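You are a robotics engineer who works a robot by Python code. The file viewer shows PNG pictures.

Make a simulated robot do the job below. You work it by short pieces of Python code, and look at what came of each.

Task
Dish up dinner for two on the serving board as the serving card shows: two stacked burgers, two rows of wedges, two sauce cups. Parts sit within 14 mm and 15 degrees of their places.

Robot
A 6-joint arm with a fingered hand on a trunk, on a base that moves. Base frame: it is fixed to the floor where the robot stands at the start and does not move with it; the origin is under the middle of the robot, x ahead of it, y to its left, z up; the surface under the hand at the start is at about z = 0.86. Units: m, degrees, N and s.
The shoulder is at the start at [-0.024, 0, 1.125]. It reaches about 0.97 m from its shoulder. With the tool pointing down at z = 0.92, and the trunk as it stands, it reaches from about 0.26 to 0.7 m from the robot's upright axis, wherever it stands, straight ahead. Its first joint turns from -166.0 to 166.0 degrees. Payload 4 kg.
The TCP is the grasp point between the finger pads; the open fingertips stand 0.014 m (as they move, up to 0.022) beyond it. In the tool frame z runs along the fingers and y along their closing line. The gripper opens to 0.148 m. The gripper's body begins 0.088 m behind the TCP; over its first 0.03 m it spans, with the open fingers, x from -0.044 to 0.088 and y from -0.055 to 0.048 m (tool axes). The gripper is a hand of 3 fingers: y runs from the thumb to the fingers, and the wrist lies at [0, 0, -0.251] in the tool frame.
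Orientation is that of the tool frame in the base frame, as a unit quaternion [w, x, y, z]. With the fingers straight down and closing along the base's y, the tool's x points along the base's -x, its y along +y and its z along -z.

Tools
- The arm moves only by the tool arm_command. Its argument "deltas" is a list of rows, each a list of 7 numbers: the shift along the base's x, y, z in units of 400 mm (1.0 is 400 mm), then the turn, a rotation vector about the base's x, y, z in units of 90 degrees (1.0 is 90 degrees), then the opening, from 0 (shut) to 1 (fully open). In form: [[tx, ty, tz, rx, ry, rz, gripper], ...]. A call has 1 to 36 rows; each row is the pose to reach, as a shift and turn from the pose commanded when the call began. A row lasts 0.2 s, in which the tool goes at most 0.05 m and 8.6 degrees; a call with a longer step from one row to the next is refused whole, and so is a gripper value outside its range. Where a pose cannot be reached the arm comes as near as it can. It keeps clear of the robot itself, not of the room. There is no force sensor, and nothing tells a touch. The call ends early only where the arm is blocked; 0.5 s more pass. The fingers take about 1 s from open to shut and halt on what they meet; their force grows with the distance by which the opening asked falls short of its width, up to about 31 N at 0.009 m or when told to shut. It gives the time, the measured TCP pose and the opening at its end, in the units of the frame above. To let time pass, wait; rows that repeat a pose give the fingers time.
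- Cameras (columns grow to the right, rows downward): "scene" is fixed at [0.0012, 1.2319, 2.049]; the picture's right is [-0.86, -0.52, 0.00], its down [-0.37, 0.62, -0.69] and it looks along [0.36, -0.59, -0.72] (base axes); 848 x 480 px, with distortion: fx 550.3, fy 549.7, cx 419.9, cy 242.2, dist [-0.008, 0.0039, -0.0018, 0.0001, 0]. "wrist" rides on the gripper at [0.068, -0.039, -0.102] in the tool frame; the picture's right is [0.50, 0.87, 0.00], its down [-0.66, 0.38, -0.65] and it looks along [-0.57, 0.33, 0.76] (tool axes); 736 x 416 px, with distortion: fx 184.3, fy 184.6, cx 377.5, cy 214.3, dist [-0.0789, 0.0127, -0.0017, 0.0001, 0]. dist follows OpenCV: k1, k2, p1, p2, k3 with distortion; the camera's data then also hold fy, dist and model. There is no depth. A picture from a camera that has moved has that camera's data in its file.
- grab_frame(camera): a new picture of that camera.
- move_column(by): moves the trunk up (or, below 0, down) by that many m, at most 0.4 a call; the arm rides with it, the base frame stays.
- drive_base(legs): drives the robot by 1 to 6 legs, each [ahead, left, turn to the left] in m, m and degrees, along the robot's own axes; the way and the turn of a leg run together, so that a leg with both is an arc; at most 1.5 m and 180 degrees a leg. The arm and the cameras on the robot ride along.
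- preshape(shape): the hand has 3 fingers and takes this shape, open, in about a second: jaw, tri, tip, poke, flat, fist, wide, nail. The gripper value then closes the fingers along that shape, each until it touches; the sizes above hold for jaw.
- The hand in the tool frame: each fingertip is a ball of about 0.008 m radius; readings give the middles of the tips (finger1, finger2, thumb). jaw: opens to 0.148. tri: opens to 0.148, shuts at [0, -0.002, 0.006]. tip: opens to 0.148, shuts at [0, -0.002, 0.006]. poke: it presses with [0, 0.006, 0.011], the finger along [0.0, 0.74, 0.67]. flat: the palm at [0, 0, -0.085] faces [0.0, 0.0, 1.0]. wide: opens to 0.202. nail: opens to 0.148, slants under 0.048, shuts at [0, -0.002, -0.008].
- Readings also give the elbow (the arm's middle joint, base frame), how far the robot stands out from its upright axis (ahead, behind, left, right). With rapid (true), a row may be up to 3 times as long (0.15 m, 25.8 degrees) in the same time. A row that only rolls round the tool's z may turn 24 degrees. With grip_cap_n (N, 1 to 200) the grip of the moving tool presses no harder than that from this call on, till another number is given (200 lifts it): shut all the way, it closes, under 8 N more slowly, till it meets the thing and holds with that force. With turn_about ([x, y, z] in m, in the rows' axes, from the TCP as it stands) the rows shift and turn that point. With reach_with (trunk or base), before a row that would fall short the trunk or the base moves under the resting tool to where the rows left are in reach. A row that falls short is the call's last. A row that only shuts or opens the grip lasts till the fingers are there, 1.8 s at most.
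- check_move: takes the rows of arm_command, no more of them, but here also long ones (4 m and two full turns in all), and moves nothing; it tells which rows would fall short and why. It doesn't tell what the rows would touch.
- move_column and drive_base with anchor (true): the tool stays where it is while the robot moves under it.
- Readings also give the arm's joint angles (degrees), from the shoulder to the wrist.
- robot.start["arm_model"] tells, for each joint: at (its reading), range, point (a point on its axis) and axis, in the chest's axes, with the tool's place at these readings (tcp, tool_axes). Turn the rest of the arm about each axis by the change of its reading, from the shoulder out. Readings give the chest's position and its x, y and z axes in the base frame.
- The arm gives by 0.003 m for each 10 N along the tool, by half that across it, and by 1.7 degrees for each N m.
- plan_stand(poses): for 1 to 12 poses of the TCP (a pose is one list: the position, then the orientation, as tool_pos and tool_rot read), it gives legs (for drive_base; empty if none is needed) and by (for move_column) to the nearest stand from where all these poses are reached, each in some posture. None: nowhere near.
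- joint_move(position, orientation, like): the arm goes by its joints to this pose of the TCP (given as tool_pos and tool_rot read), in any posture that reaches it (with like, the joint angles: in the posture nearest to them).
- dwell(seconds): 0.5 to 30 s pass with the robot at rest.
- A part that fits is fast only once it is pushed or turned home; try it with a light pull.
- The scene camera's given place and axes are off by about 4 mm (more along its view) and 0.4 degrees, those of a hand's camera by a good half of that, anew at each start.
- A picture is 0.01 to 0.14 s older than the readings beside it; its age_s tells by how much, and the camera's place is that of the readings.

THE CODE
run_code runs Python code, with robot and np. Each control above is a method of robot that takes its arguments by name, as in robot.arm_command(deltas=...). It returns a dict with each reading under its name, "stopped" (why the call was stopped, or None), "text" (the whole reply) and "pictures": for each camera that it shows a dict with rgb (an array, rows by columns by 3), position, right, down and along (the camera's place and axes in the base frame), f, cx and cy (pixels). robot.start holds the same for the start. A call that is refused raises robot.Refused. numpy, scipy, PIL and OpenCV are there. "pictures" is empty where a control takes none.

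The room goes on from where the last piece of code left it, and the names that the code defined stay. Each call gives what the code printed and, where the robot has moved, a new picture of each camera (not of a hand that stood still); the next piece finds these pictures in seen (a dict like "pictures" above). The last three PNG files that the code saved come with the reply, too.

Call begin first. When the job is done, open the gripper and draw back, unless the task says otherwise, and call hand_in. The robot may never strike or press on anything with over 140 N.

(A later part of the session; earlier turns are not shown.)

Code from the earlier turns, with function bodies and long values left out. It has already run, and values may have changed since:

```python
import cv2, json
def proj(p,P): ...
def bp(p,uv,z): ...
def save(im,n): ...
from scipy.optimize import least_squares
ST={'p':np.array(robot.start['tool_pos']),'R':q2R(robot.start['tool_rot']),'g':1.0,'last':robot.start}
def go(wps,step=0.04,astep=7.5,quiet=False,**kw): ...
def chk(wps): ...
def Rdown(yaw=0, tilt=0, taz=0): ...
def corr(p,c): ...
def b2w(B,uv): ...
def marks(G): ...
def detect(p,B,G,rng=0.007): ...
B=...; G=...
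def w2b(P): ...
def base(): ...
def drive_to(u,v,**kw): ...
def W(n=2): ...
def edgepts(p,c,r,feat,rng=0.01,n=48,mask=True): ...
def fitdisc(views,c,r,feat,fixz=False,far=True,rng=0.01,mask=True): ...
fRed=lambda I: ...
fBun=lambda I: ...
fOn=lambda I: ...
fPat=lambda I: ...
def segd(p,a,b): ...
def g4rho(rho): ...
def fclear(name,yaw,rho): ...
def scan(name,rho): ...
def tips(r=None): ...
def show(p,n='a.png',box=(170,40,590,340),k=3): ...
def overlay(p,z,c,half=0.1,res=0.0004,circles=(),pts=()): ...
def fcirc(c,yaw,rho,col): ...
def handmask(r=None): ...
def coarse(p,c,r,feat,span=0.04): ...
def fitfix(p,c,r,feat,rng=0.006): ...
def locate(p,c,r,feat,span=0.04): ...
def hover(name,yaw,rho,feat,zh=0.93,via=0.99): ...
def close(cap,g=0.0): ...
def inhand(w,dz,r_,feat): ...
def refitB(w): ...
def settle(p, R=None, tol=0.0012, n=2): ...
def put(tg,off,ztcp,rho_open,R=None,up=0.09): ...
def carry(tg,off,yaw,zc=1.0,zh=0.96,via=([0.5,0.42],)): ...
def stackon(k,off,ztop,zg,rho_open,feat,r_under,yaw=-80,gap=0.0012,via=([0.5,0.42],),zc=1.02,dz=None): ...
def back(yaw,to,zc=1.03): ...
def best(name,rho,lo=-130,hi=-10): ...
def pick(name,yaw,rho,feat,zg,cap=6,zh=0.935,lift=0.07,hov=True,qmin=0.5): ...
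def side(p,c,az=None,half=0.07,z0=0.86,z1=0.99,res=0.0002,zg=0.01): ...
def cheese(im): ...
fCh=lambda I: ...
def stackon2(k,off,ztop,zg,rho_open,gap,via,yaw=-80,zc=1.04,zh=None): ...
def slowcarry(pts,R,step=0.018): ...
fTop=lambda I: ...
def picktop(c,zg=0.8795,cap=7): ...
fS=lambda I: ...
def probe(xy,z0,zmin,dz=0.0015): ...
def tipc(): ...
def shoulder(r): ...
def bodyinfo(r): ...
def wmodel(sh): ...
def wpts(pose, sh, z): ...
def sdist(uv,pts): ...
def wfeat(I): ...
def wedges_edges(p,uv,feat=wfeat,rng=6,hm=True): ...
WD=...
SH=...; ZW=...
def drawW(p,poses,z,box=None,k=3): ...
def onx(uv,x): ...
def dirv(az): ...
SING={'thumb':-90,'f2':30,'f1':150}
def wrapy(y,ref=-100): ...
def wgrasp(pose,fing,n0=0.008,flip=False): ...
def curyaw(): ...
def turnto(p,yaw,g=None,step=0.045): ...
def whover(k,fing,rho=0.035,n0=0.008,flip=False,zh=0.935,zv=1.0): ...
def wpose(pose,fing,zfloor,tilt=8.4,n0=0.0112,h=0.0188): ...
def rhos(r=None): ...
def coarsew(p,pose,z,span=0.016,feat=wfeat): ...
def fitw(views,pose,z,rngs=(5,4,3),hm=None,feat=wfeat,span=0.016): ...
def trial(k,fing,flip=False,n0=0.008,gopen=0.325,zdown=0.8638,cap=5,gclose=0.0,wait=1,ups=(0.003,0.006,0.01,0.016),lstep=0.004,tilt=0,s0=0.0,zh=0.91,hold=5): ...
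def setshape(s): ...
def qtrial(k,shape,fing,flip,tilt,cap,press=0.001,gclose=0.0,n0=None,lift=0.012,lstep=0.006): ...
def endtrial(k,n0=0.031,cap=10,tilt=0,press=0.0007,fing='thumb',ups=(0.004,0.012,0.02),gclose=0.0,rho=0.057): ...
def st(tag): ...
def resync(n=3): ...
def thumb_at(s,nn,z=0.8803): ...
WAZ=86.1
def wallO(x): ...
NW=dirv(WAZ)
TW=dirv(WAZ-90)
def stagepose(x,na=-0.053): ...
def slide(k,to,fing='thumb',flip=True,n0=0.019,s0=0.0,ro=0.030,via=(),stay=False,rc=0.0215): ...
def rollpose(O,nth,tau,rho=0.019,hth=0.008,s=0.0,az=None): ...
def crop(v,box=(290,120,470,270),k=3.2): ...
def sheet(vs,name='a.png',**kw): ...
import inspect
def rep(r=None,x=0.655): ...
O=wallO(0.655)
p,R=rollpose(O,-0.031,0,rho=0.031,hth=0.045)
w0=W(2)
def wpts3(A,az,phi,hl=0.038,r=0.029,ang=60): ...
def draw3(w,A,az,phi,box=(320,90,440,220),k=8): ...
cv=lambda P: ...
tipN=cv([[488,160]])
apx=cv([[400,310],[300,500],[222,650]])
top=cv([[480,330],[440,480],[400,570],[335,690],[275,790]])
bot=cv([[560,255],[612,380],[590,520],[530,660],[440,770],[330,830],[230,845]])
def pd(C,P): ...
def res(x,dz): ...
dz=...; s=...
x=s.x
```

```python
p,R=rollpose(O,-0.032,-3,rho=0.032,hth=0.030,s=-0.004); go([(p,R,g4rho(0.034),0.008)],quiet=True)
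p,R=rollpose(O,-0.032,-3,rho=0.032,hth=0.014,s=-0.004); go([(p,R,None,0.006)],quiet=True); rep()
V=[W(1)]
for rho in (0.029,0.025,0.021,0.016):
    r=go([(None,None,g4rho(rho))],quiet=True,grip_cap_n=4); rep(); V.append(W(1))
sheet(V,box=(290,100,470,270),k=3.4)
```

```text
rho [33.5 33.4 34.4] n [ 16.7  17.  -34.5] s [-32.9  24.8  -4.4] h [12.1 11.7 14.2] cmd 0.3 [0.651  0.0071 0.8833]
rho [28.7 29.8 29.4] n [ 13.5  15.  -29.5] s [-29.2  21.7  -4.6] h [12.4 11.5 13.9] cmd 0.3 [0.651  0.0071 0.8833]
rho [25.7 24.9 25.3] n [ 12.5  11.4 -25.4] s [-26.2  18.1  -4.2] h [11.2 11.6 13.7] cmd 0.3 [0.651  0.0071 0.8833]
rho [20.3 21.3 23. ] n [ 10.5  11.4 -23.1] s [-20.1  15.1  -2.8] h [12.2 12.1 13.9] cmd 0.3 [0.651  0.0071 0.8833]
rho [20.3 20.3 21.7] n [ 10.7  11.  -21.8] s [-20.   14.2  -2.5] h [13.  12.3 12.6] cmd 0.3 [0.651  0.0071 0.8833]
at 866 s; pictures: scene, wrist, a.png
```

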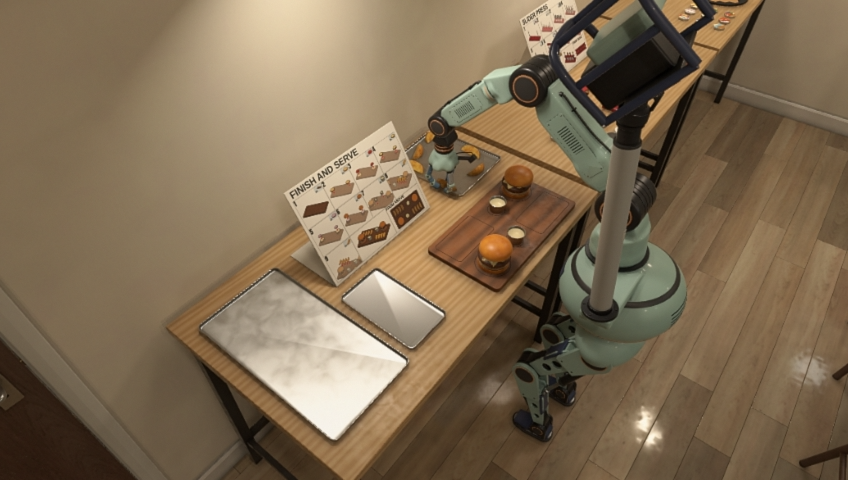

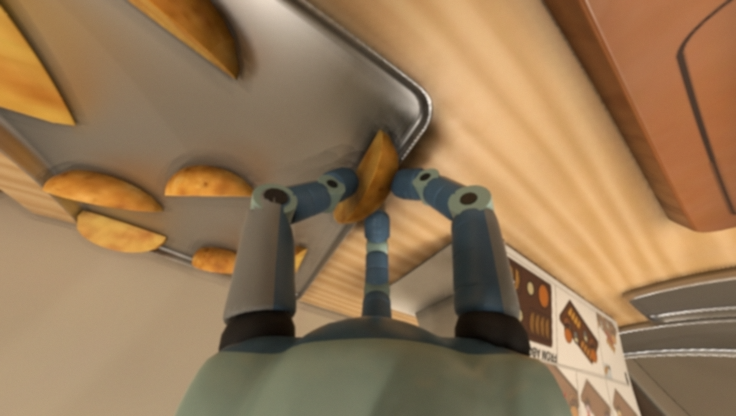

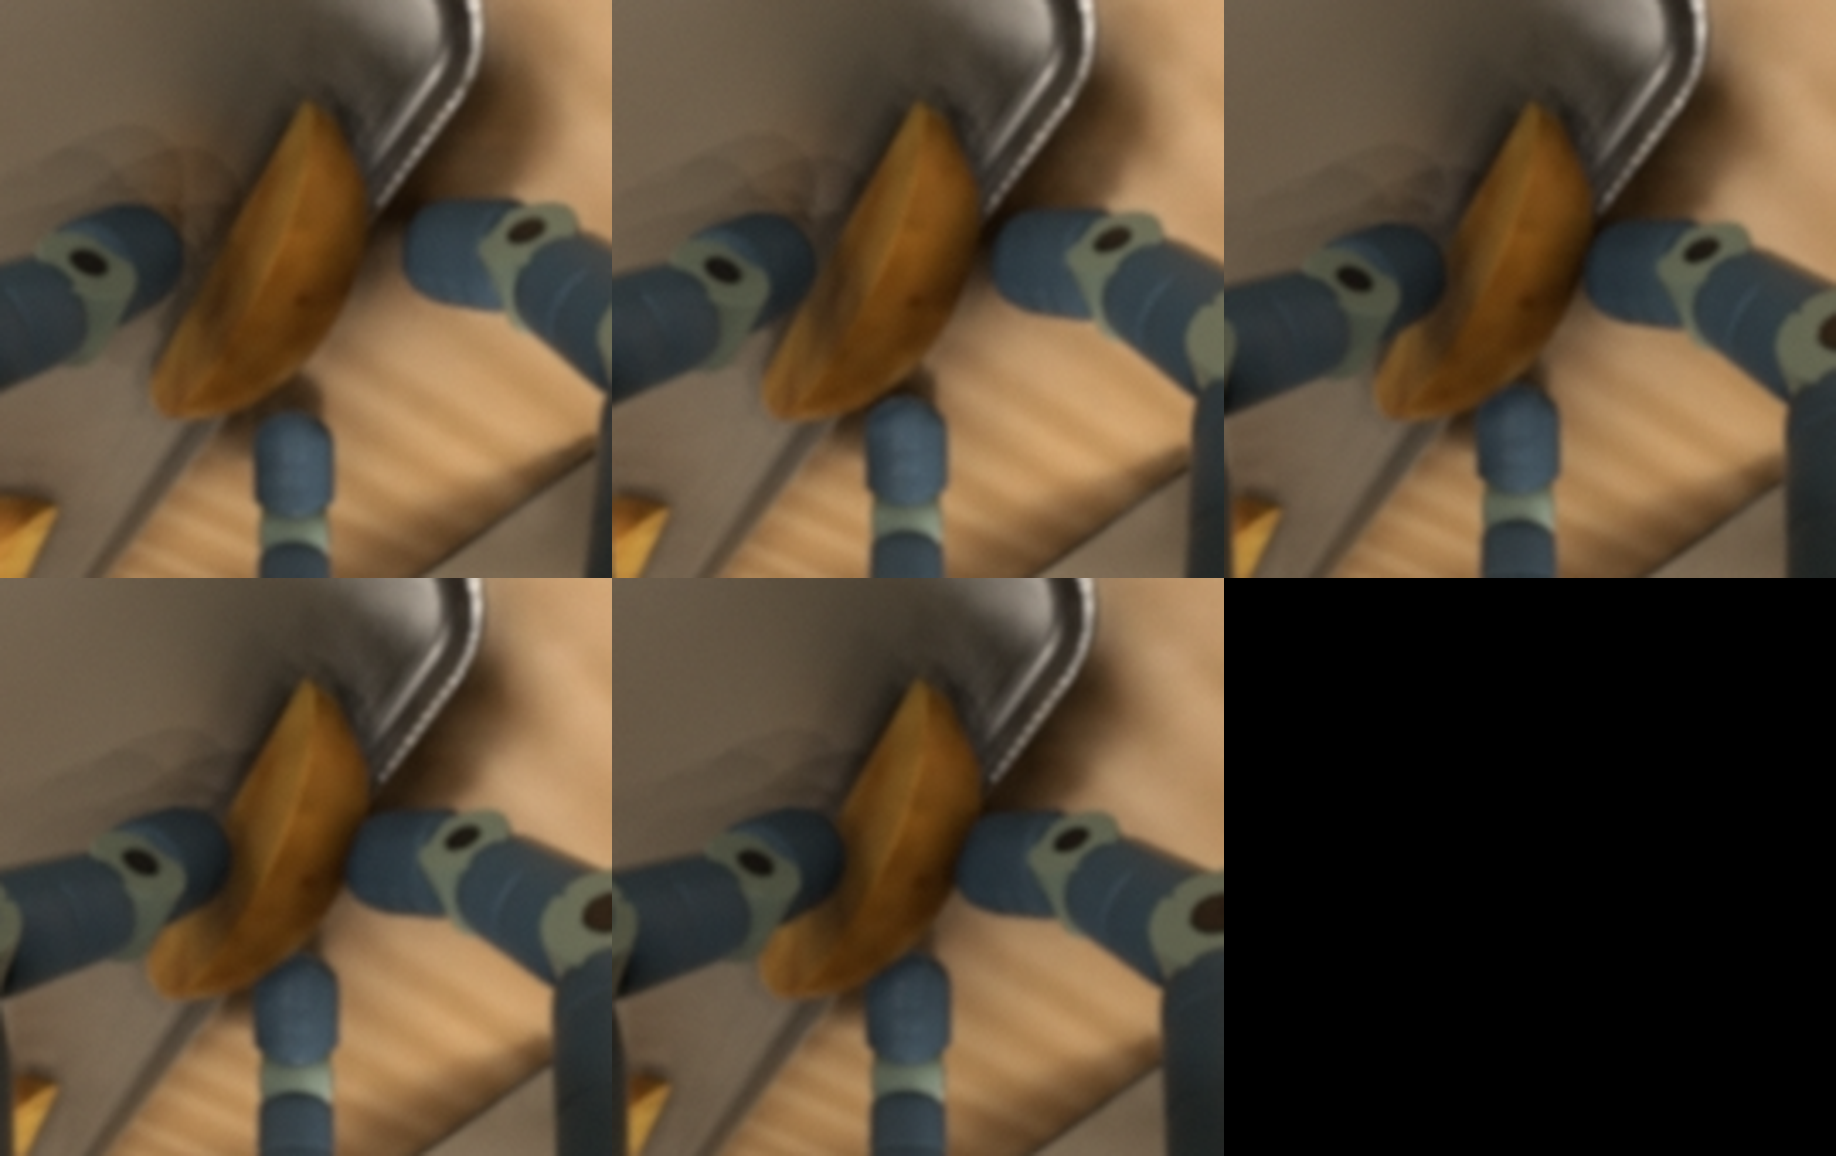

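```python
V=[]
for dz in (0.004,0.008,0.012):
    r=go([(ST['p']+[0,0,dz],None,None,0.004)],quiet=True); rep(); V.append(W(1))
robot.dwell(seconds=2); r=go([(None,None,None)],quiet=True); rep(); V.append(W(1))
sheet(V,box=(290,100,470,270),k=3.4)
```

```text
rho [20.4 20.4 21.7] n [  9.5   9.2 -22.6] s [-21.   14.3  -3.1] h [17.7 17.1 17.2] cmd 0.3 [0.651  0.0071 0.8873]
rho [18.9 20.4 21.7] n [  8.4   9.9 -22. ] s [-20.1  14.4  -3. ] h [25.  25.  25.1] cmd 0.3 [0.651  0.0071 0.8953]
rho [18.9 20.4 21.7] n [  8.1   9.5 -22.4] s [-19.8  14.7  -2.7] h [37.1 37.1 37.2] cmd 0.3 [0.651  0.0071 0.9073]
rho [18.9 20.4 21.7] n [  7.9   9.3 -22.6] s [-19.9  14.6  -2.8] h [37.1 37.1 37.2] cmd 0.3 [0.651  0.0071 0.9073]
at 870 s; pictures: scene, wrist, a.png
```

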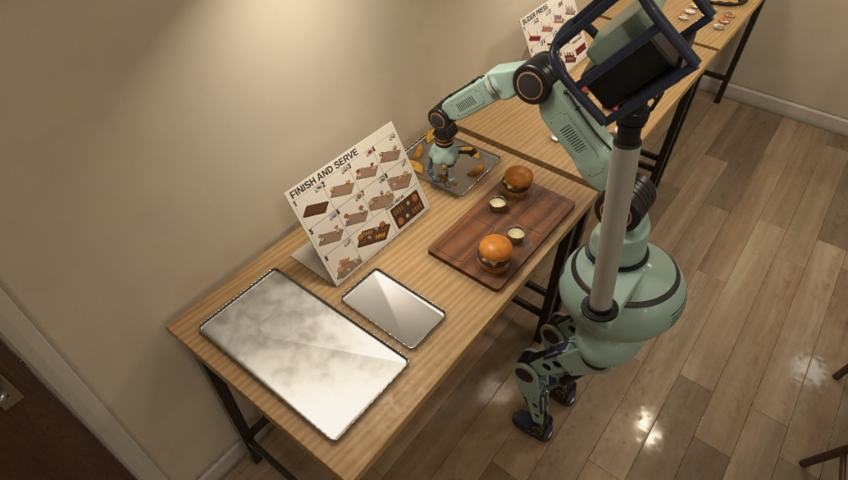

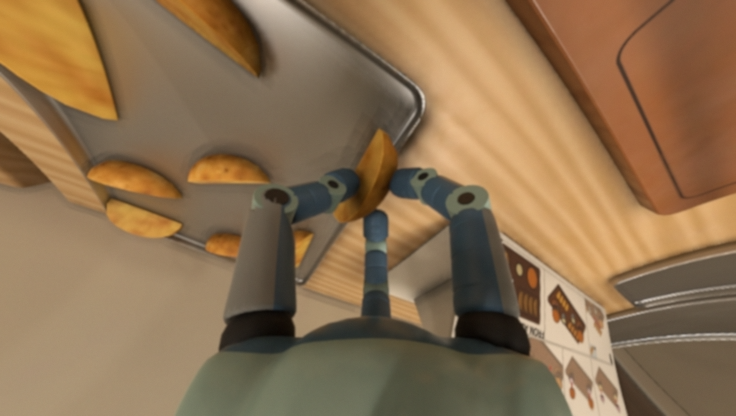

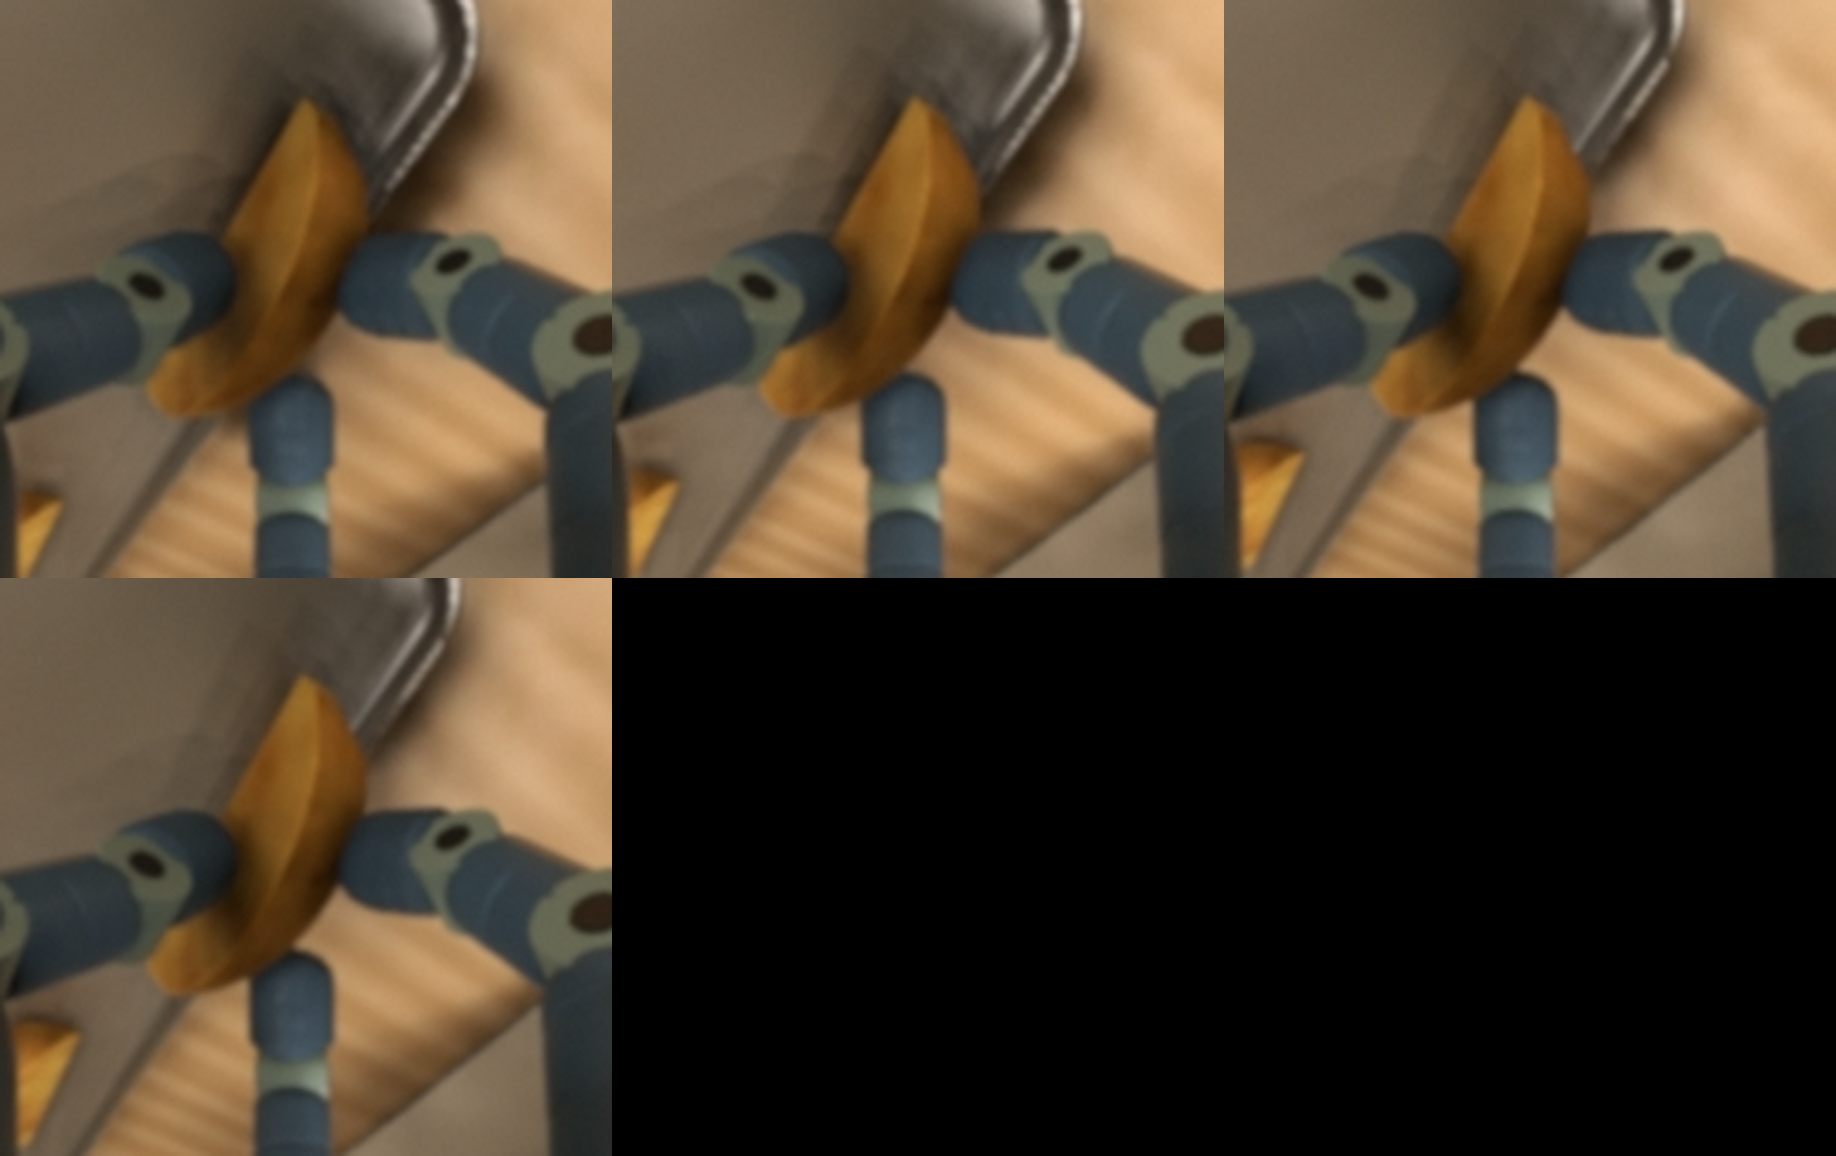

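```python
p0=ST['p'].copy(); R0=ST['R']; g0=ST['g']
r=robot.drive_base(legs=[[-0.052,0.01,0]],anchor=True); print(r['text'])
print(p0)
w1=W(1); save(np.hstack([crop(V[-1],box=(290,100,470,270),k=3.4),crop(w1,box=(290,100,470,270),k=3.4)]),'a.png')
```

```text
time: 872.8
tool_pos: [0.6518, 0.0083, 0.9075]
tool_rot: [-0.002, 0.034, 0.999, -0.025]
grip_width: 0.0282
shape: jaw
fingertips: [[0.0168, 0.0087, 0.0051], [-0.0167, 0.0097, 0.0044], [-0.0003, -0.0217, 0.0065]]
joint angles: [0.6, 43.2, 0.0, 75.6, -3.5, 53.5, -91.5]
elbow: [0.3564, 0.0589, 1.3326]
trunk travel left (down, up): [-0.275, 0.041]
robot x, y, heading: [0.0698, 0.0933, -6.9]
stands out: [0.649, 0.278, 0.34, 0.26]
chest position: [0.014, 0.1024, 1.1293]
chest axes: [[0.9842, -0.1185, -0.1318], [0.1195, 0.9928, 0.0], [0.1309, -0.0157, 0.9913]]
[0.651  0.0071 0.9073]
at 873 s; pictures: scene, wrist, a.png
```

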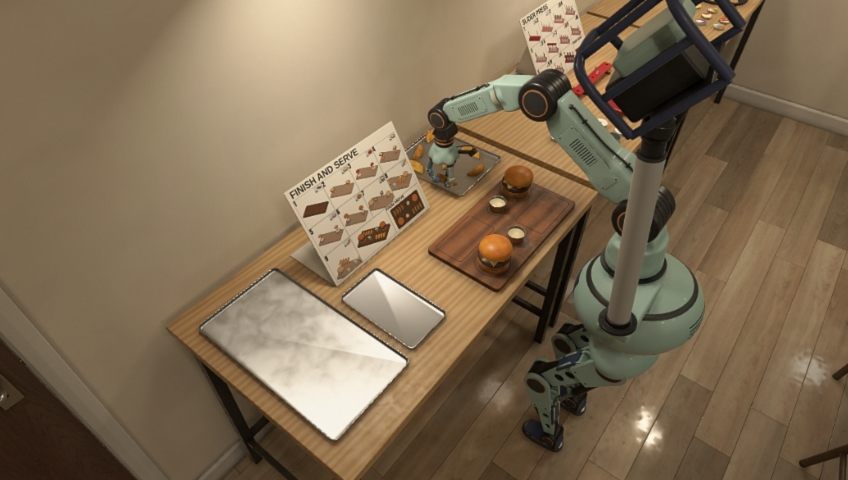

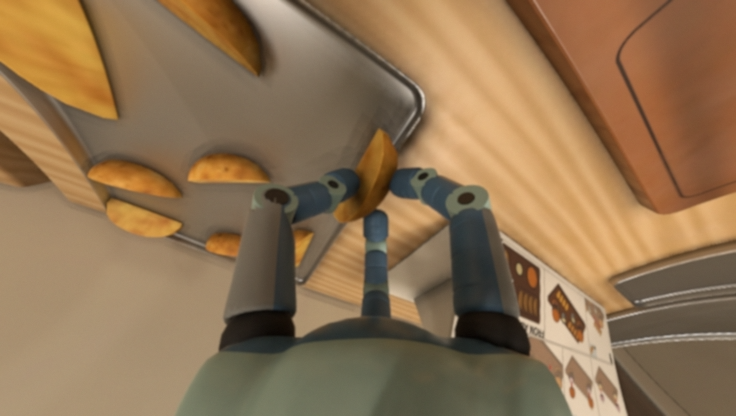

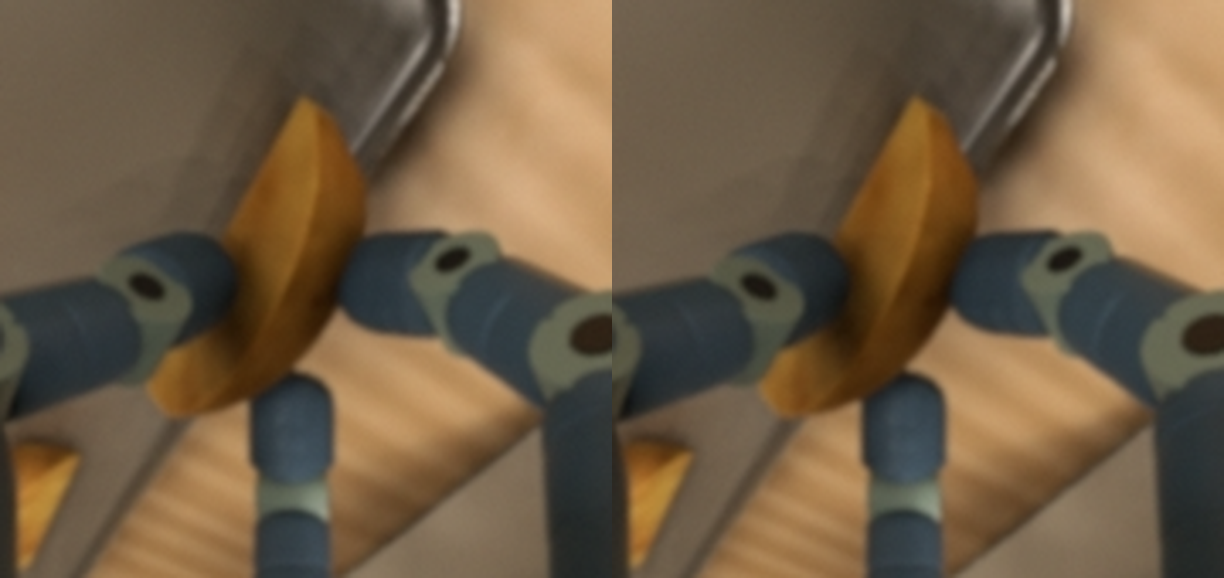

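```python
ST['last']=r
def bw(u,v,z): P=b2w(B,[u,v])[0]; return np.array([P[0],P[1],z])
WT=[(u,-0.062,83.2) for u in (0.0735,0.1155,0.1575,0.1995)]+[(u,0.062,-96.8) for u in (-0.0735,-0.1155,-0.1575,-0.1995)]
def tpose(i): u,v,az=WT[i]; return np.r_[bw(u,v,0)[:2],az]
T=tpose(0); Rt=Rdown(T[2]-90,-3,T[2]); pt=np.r_[T[:2],0]+dirv(T[2])*0.017
path=[np.r_[ST['p'][:2],0.925],bw(0.01,0.16,0.94),bw(-0.01,0.07,0.945),bw(0.01,-0.01,0.945),pt+[0,0,0.93]]
rc=chk([(p,Rt,None) for p in path]+[(pt+[0,0,0.897],Rt,None)])
print(B,pt,w2b(base()[:2]))
```

```text
every row is in reach
fingertips at the last pose, as now bent (base frame): [[0.318, 0.03, 0.892], [0.352, 0.027, 0.892], [0.332, -0.002, 0.893]]
[ 0.4017  0.0682  0.8793 -0.1184] [0.3334 0.0194 0.    ] [[ 0.0143 -0.3325]]
at 873 s; pictures: scene, wrist
```

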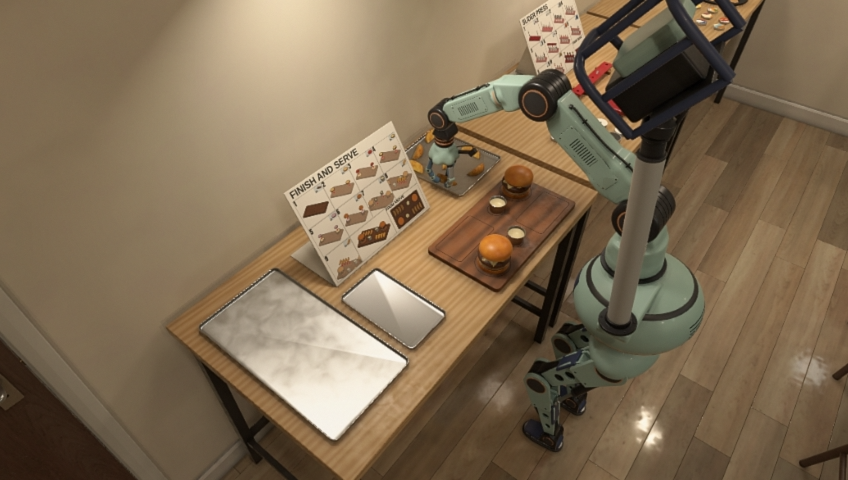

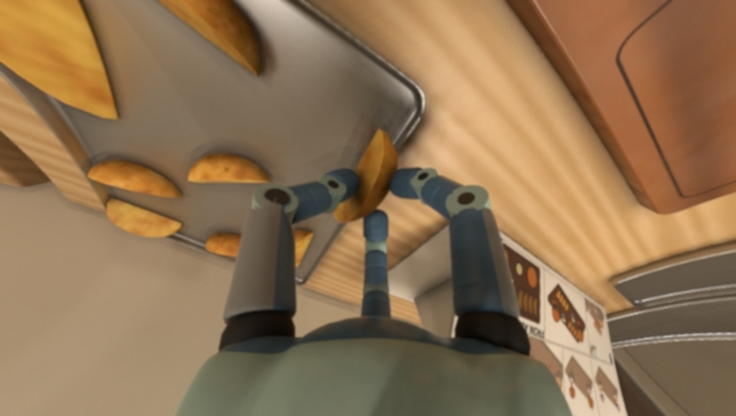

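```python
path=[np.r_[ST['p'][:2],0.92],bw(0.01,0.16,0.94),bw(-0.01,0.07,0.947),bw(0.01,-0.01,0.947),pt+[0,0,0.94],pt+[0,0,0.915]]
r=slowcarry(path,Rt,step=0.014); print(rhos())
w=W(2)
save(crop(w,box=(250,60,510,300),k=4),'a.png')
```

```text
carried [0.3321, 0.0191, 0.9157] w 0.0282 -> 0.0281 j [6.1, 8.5, 0.0, 142.9, -6.3, 21.0, -90.3]
[0.0203 0.0193 0.0217]
at 880 s; pictures: scene, wrist, a.png
```

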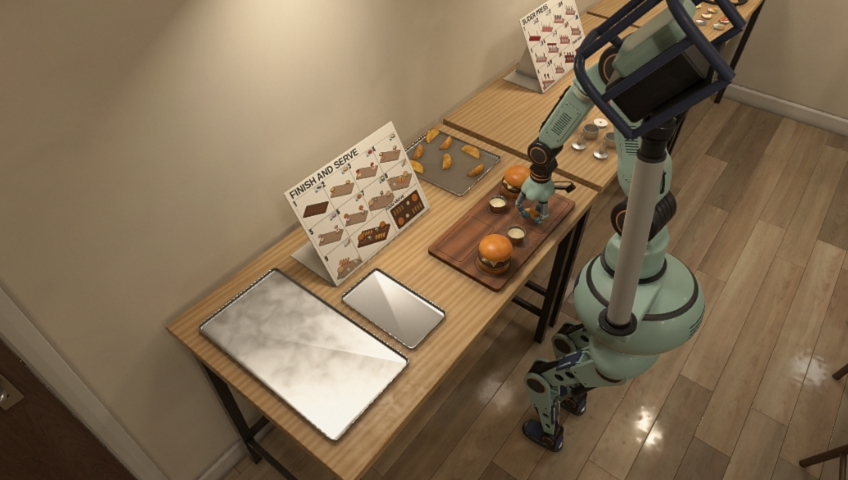

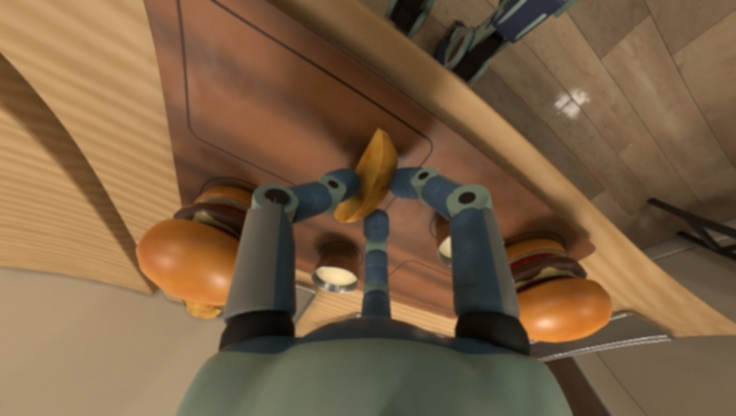

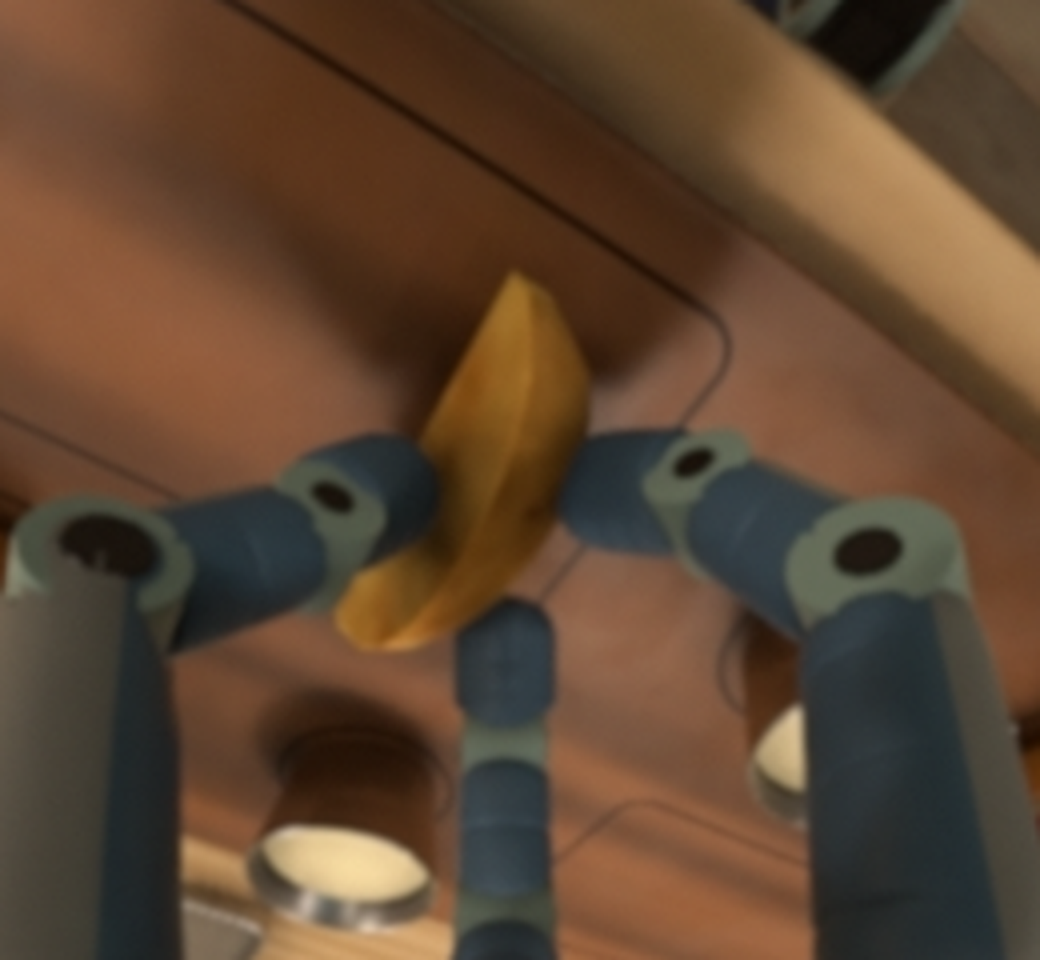

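```python
refitB(w)
r=go([(pt+[0,0,0.903],None,None,0.006),(pt+[0,0,0.8968],None,None,0.003)],quiet=True); print(r['tool_pos'],rhos().round(4),(tips()[:,2]-0.879).round(4))
V=[W(1)]
r=go([(ST['p']+dirv(T[2])*0.001,None,g4rho(0.024))],quiet=True); print(rhos().round(4)); V.append(W(1))
r=go([(ST['p']+dirv(T[2])*0.002,None,g4rho(0.029))],quiet=True); print(rhos().round(4)); V.append(W(1))
r=go([(None,None,g4rho(0.033))],quiet=True); V.append(W(1))
r=go([(np.r_[ST['p'][:2],0.945],Rdown(T[2]-90),None,0.012)],quiet=True); w=W(2); V.append(w)
sheet(V,box=(290,100,470,270),k=3.4)
ps,q=fitw([w],T,0.882,span=0.008); print(ps,q,w2b(ps[:2]))
save(drawW(w,[ps],0.882,box=(300,90,460,240),k=6),'b.png')
```

```text
board shift mm [2.1 2.3] deg -0.13 n 79 res 0.52
[0.3329, 0.0207, 0.8983] [0.0203 0.0193 0.0221] [0.014  0.0144 0.0156]
[0.0214 0.0218 0.0231]
[0.0278 0.0292 0.0291]
[ 0.3301 -0.0021 85.5291] 0.74 [[ 0.0783 -0.0628]]
at 885 s; pictures: scene, wrist, a.png, b.png
```

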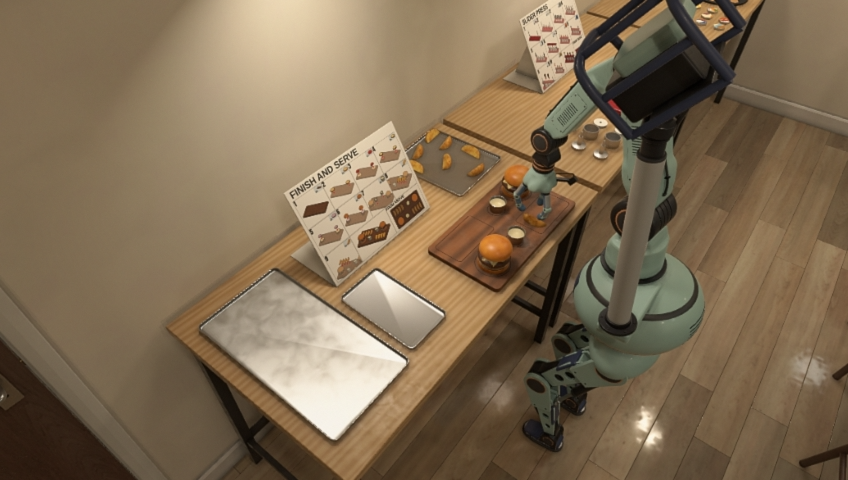

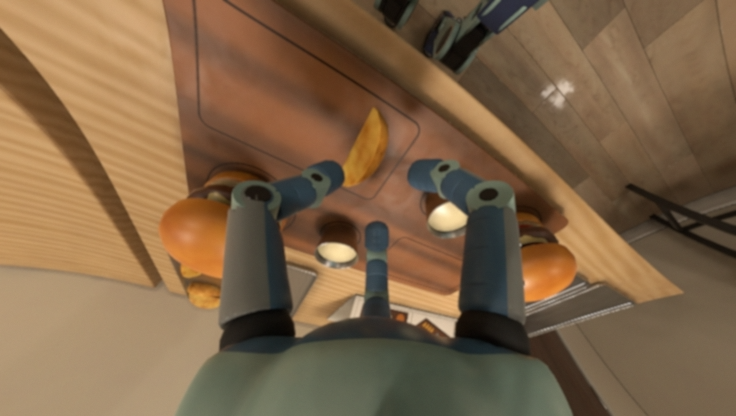

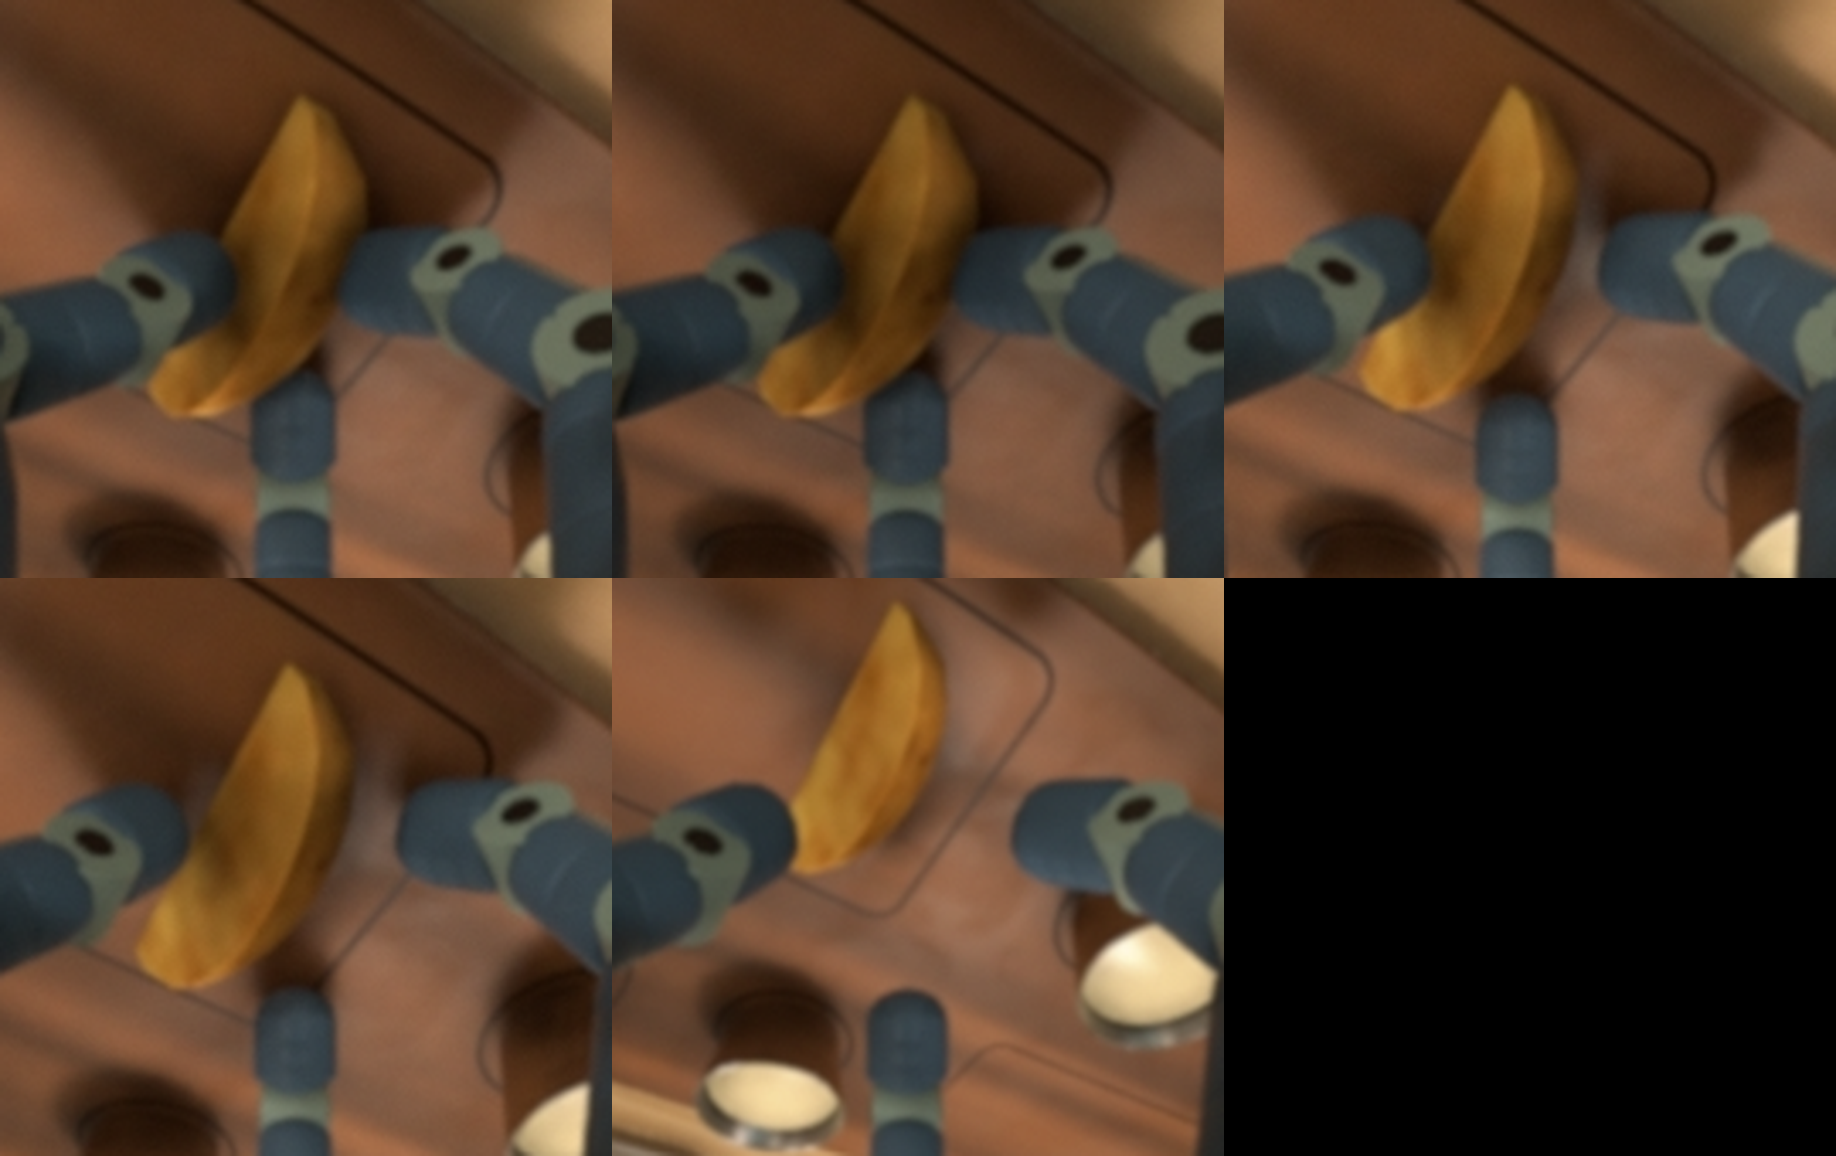

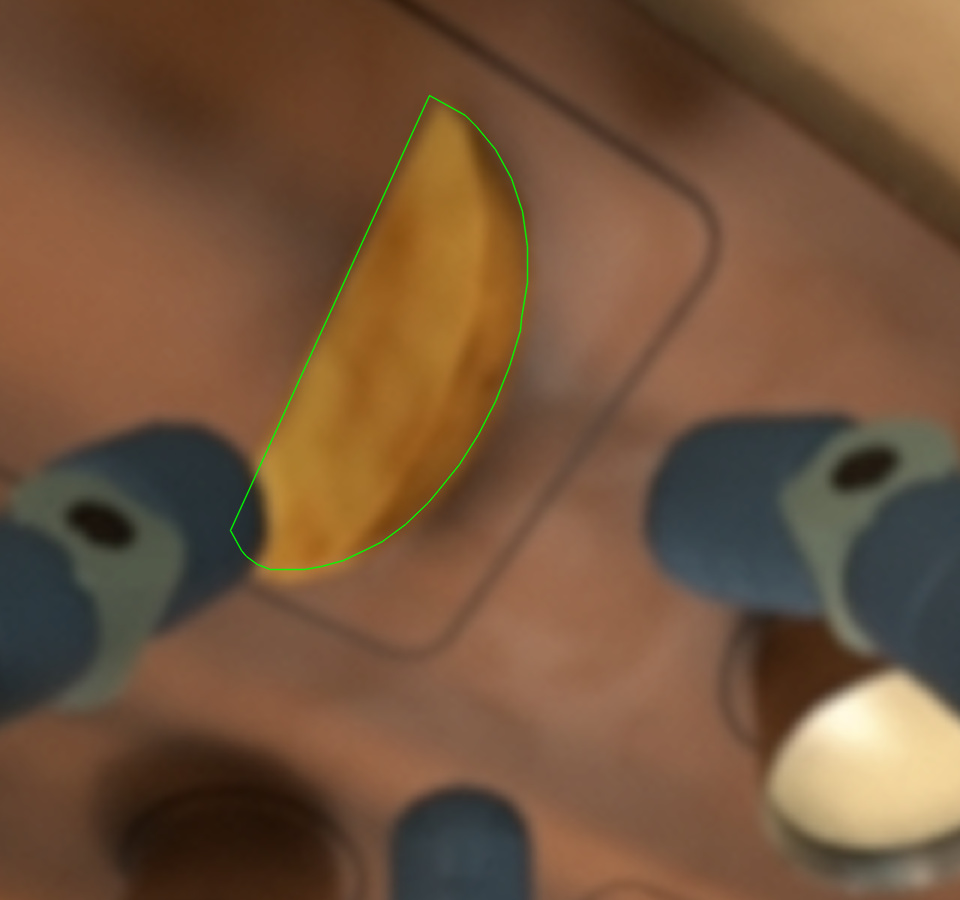

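```python
def bfeat(I):
    I=I.astype(float); return (I[...,1]-I[...,2])/150.0
def refitB2(w):
    d=detect(w,B,G,0.006); P,N=marks(G); i=d[:,0].astype(int)
    def f(x):
        a=x[2]; E=np.array([[np.sin(a),-np.cos(a),0],[np.cos(a),np.sin(a),0]])
        return ((((bp(w,d[:,1:],B[2])-[x[0],x[1],B[2]])@E.T)-P[i])*N[i]).sum(1)*1000
    s=least_squares(f,B[[0,1,3]],loss='cauchy',f_scale=0.6,x_scale=0.001)
    return s.x,len(d),np.median(abs(s.fun))
def measure(w,i,z=0.8805,pose=None):
    ps,q=fitw([w],tpose(i) if pose is None else pose,z,span=0.008,feat=bfeat)
    x,n,res_=refitB2(w); a=x[2]; d=ps[:2]-x[:2]; u=d@[np.sin(a),-np.cos(a)]; v=d@[np.cos(a),np.sin(a)]
    print('slot',i,'q',q,'du,dv mm',round((u-WT[i][0])*1000,1),round((v-WT[i][1])*1000,1),'daz',round((ps[2]-WT[i][2]-np.degrees(a-B[3])+180)%360-180,1),'board shift',((x[:2]-B[:2])*1000).round(1),n,round(res_,2))
    return ps
print(G)
ps=measure(w,0); ps2=measure(w,0,0.8793);ps3=measure(w,0,0.8823)
save(drawW(w,[ps],0.8805,box=(300,90,460,240),k=6),'b.png')
```

```text
[ 0.155   0.058   0.0512  0.0399  0.058   0.027  -0.1219  0.062   0.0892
  0.0472]
slot 0 q 0.86 du,dv mm 5.4 -0.4 daz 1.0 board shift [1.6 0.8] 79 0.36
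slot 0 q 0.82 du,dv mm 5.3 -0.0 daz 1.0 board shift [1.6 0.8] 79 0.36
slot 0 q 0.88 du,dv mm 5.7 -0.9 daz 0.7 board shift [1.6 0.8] 79 0.36
at 885 s; pictures: b.png
```

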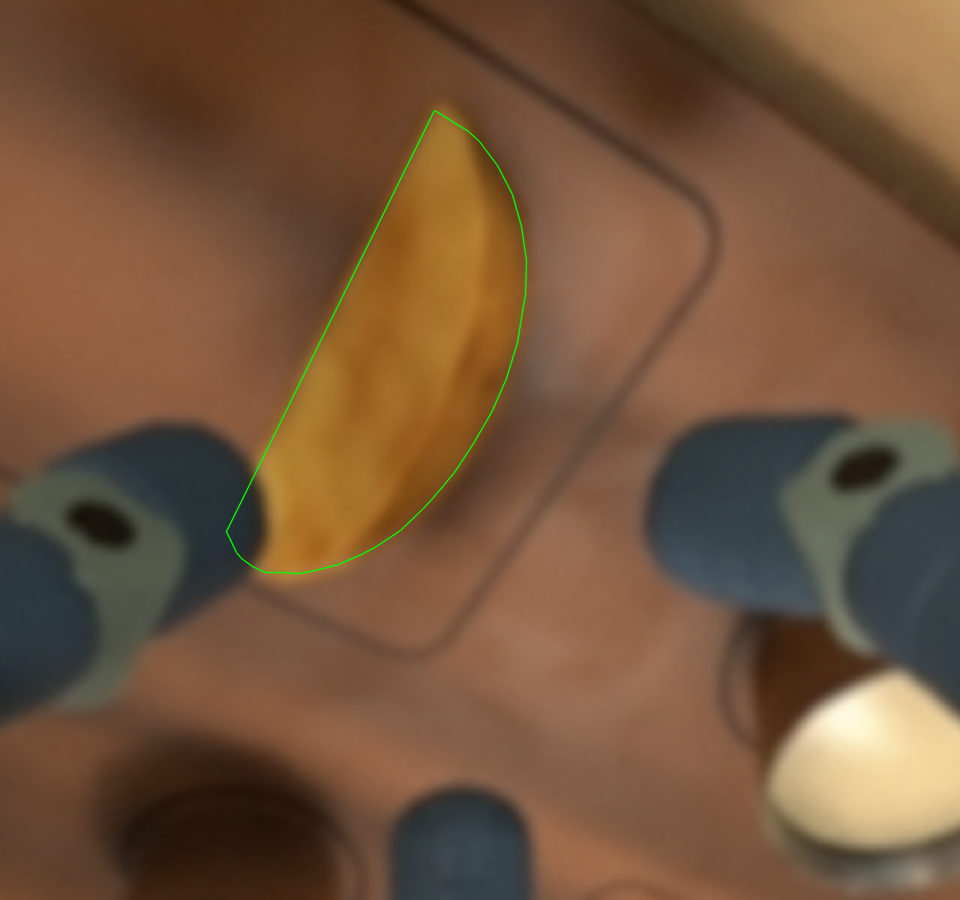

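```python
def nudge(ps,to,ro=0.029,rc=0.0215,n0=0.019,zc=0.8948,zup=0.945):
    gp=lambda q:(np.r_[q[:2],0]+dirv(q[2])*n0, Rdown(wrapy(q[2]-90)))
    p,R=gp(ps); go([(p+[0,0,0.925],R,g4rho(ro),0.012),(p+[0,0,0.905],None,None,0.01),(p+[0,0,zc],None,None,0.006)],quiet=True)
    r=go([(None,None,g4rho(rc))],quiet=True,grip_cap_n=3); print('cage',rhos().round(4),(tips()[:,2]-0.879).round(4))
    p,R=gp(to); go([(p+[0,0,zc],R,None,0.004)],astep=4,quiet=True)
    go([(None,None,g4rho(ro))],quiet=True); go([(p+[0,0,zup],None,None,0.012)],quiet=True)
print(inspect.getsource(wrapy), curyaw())
to=tpose(0)+[0.0012,0.0012,0]
nudge(ps,to); w=W(2); ps=measure(w,0)
save(drawW(w,[ps],0.8805,box=(300,90,460,240),k=5),'b.png')
```

```text
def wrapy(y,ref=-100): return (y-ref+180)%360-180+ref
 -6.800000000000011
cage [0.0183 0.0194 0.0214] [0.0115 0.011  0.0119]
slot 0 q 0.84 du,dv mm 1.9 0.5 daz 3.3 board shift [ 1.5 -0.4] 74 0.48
at 891 s; pictures: scene, wrist, b.png
```

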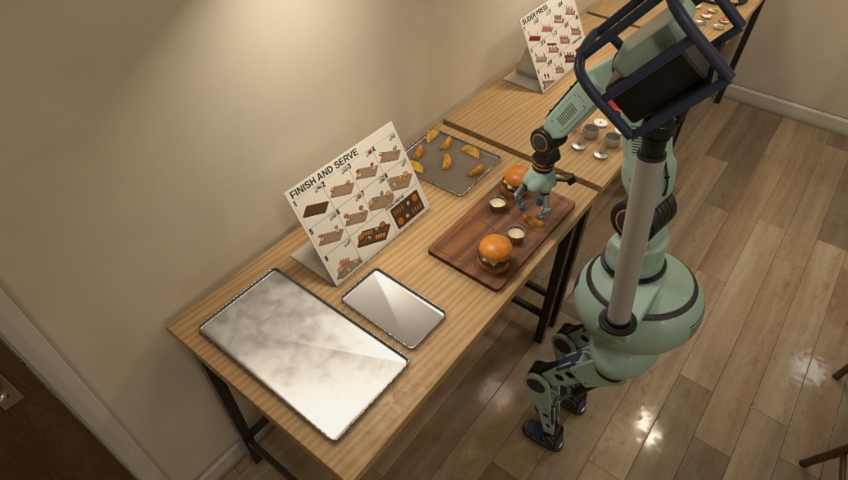

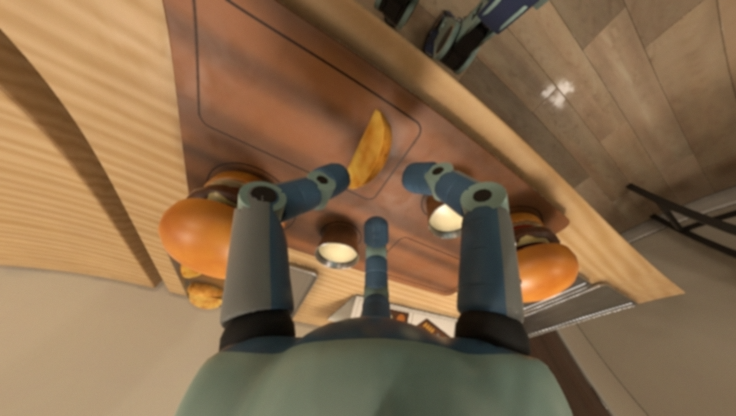

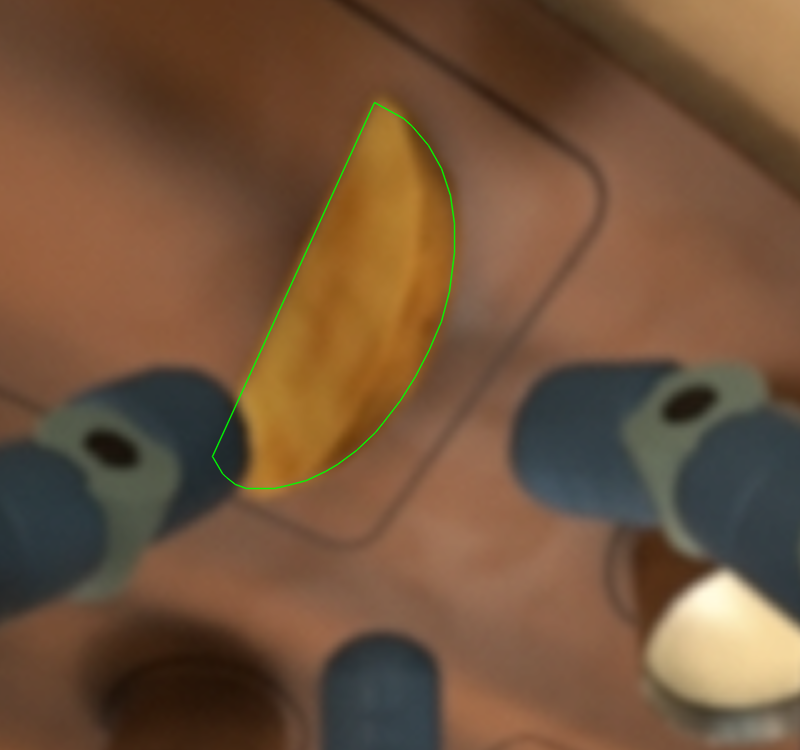

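```python
print(SING)
go([(np.r_[ST['p'][:2],1.0],None,None,0.03),([0.62,-0.04,1.0],None,None,0.04)],quiet=True)
turnto([0.70,-0.11,0.965],-60)
w=W(2)
for k in (2,3,4,5,6,7,8):
    try:
        ps,q=fitw([w],WD[k],ZW,span=0.008,hm=True); print(k,WD[k].round(4),ps.round(4),q)
    except Exception as e: print(k,e)
save(drawW(w,[WD[k] for k in (2,3,4,5,6,7,8)],ZW,k=2),'a.png')
```

```text
{'thumb': -90, 'f2': 30, 'f1': 150}
2 [  0.6142  -0.1387 168.2299] [  0.6141  -0.1389 167.0984] 1.0
3 [   0.6665   -0.2065 -100.064 ] [   0.6561   -0.2061 -100.3351] 0.3
4 [   0.725    -0.1169 -153.5755] [   0.7233   -0.1177 -154.6307] 0.94
5 [   0.7784   -0.2139 -173.3337] [   0.7789   -0.2157 -172.019 ] 0.96
6 [  0.7908  -0.0302 -90.8255] [  0.7921  -0.0278 -90.4646] 0.32
7 [   0.836    -0.1149 -160.5968] [   0.8369   -0.1158 -161.2701] 1.0
8 [ 0.8209 -0.2243 -2.911 ] [ 0.8213 -0.2293 -3.1271] 0.48
at 895 s; pictures: scene, wrist, a.png
```

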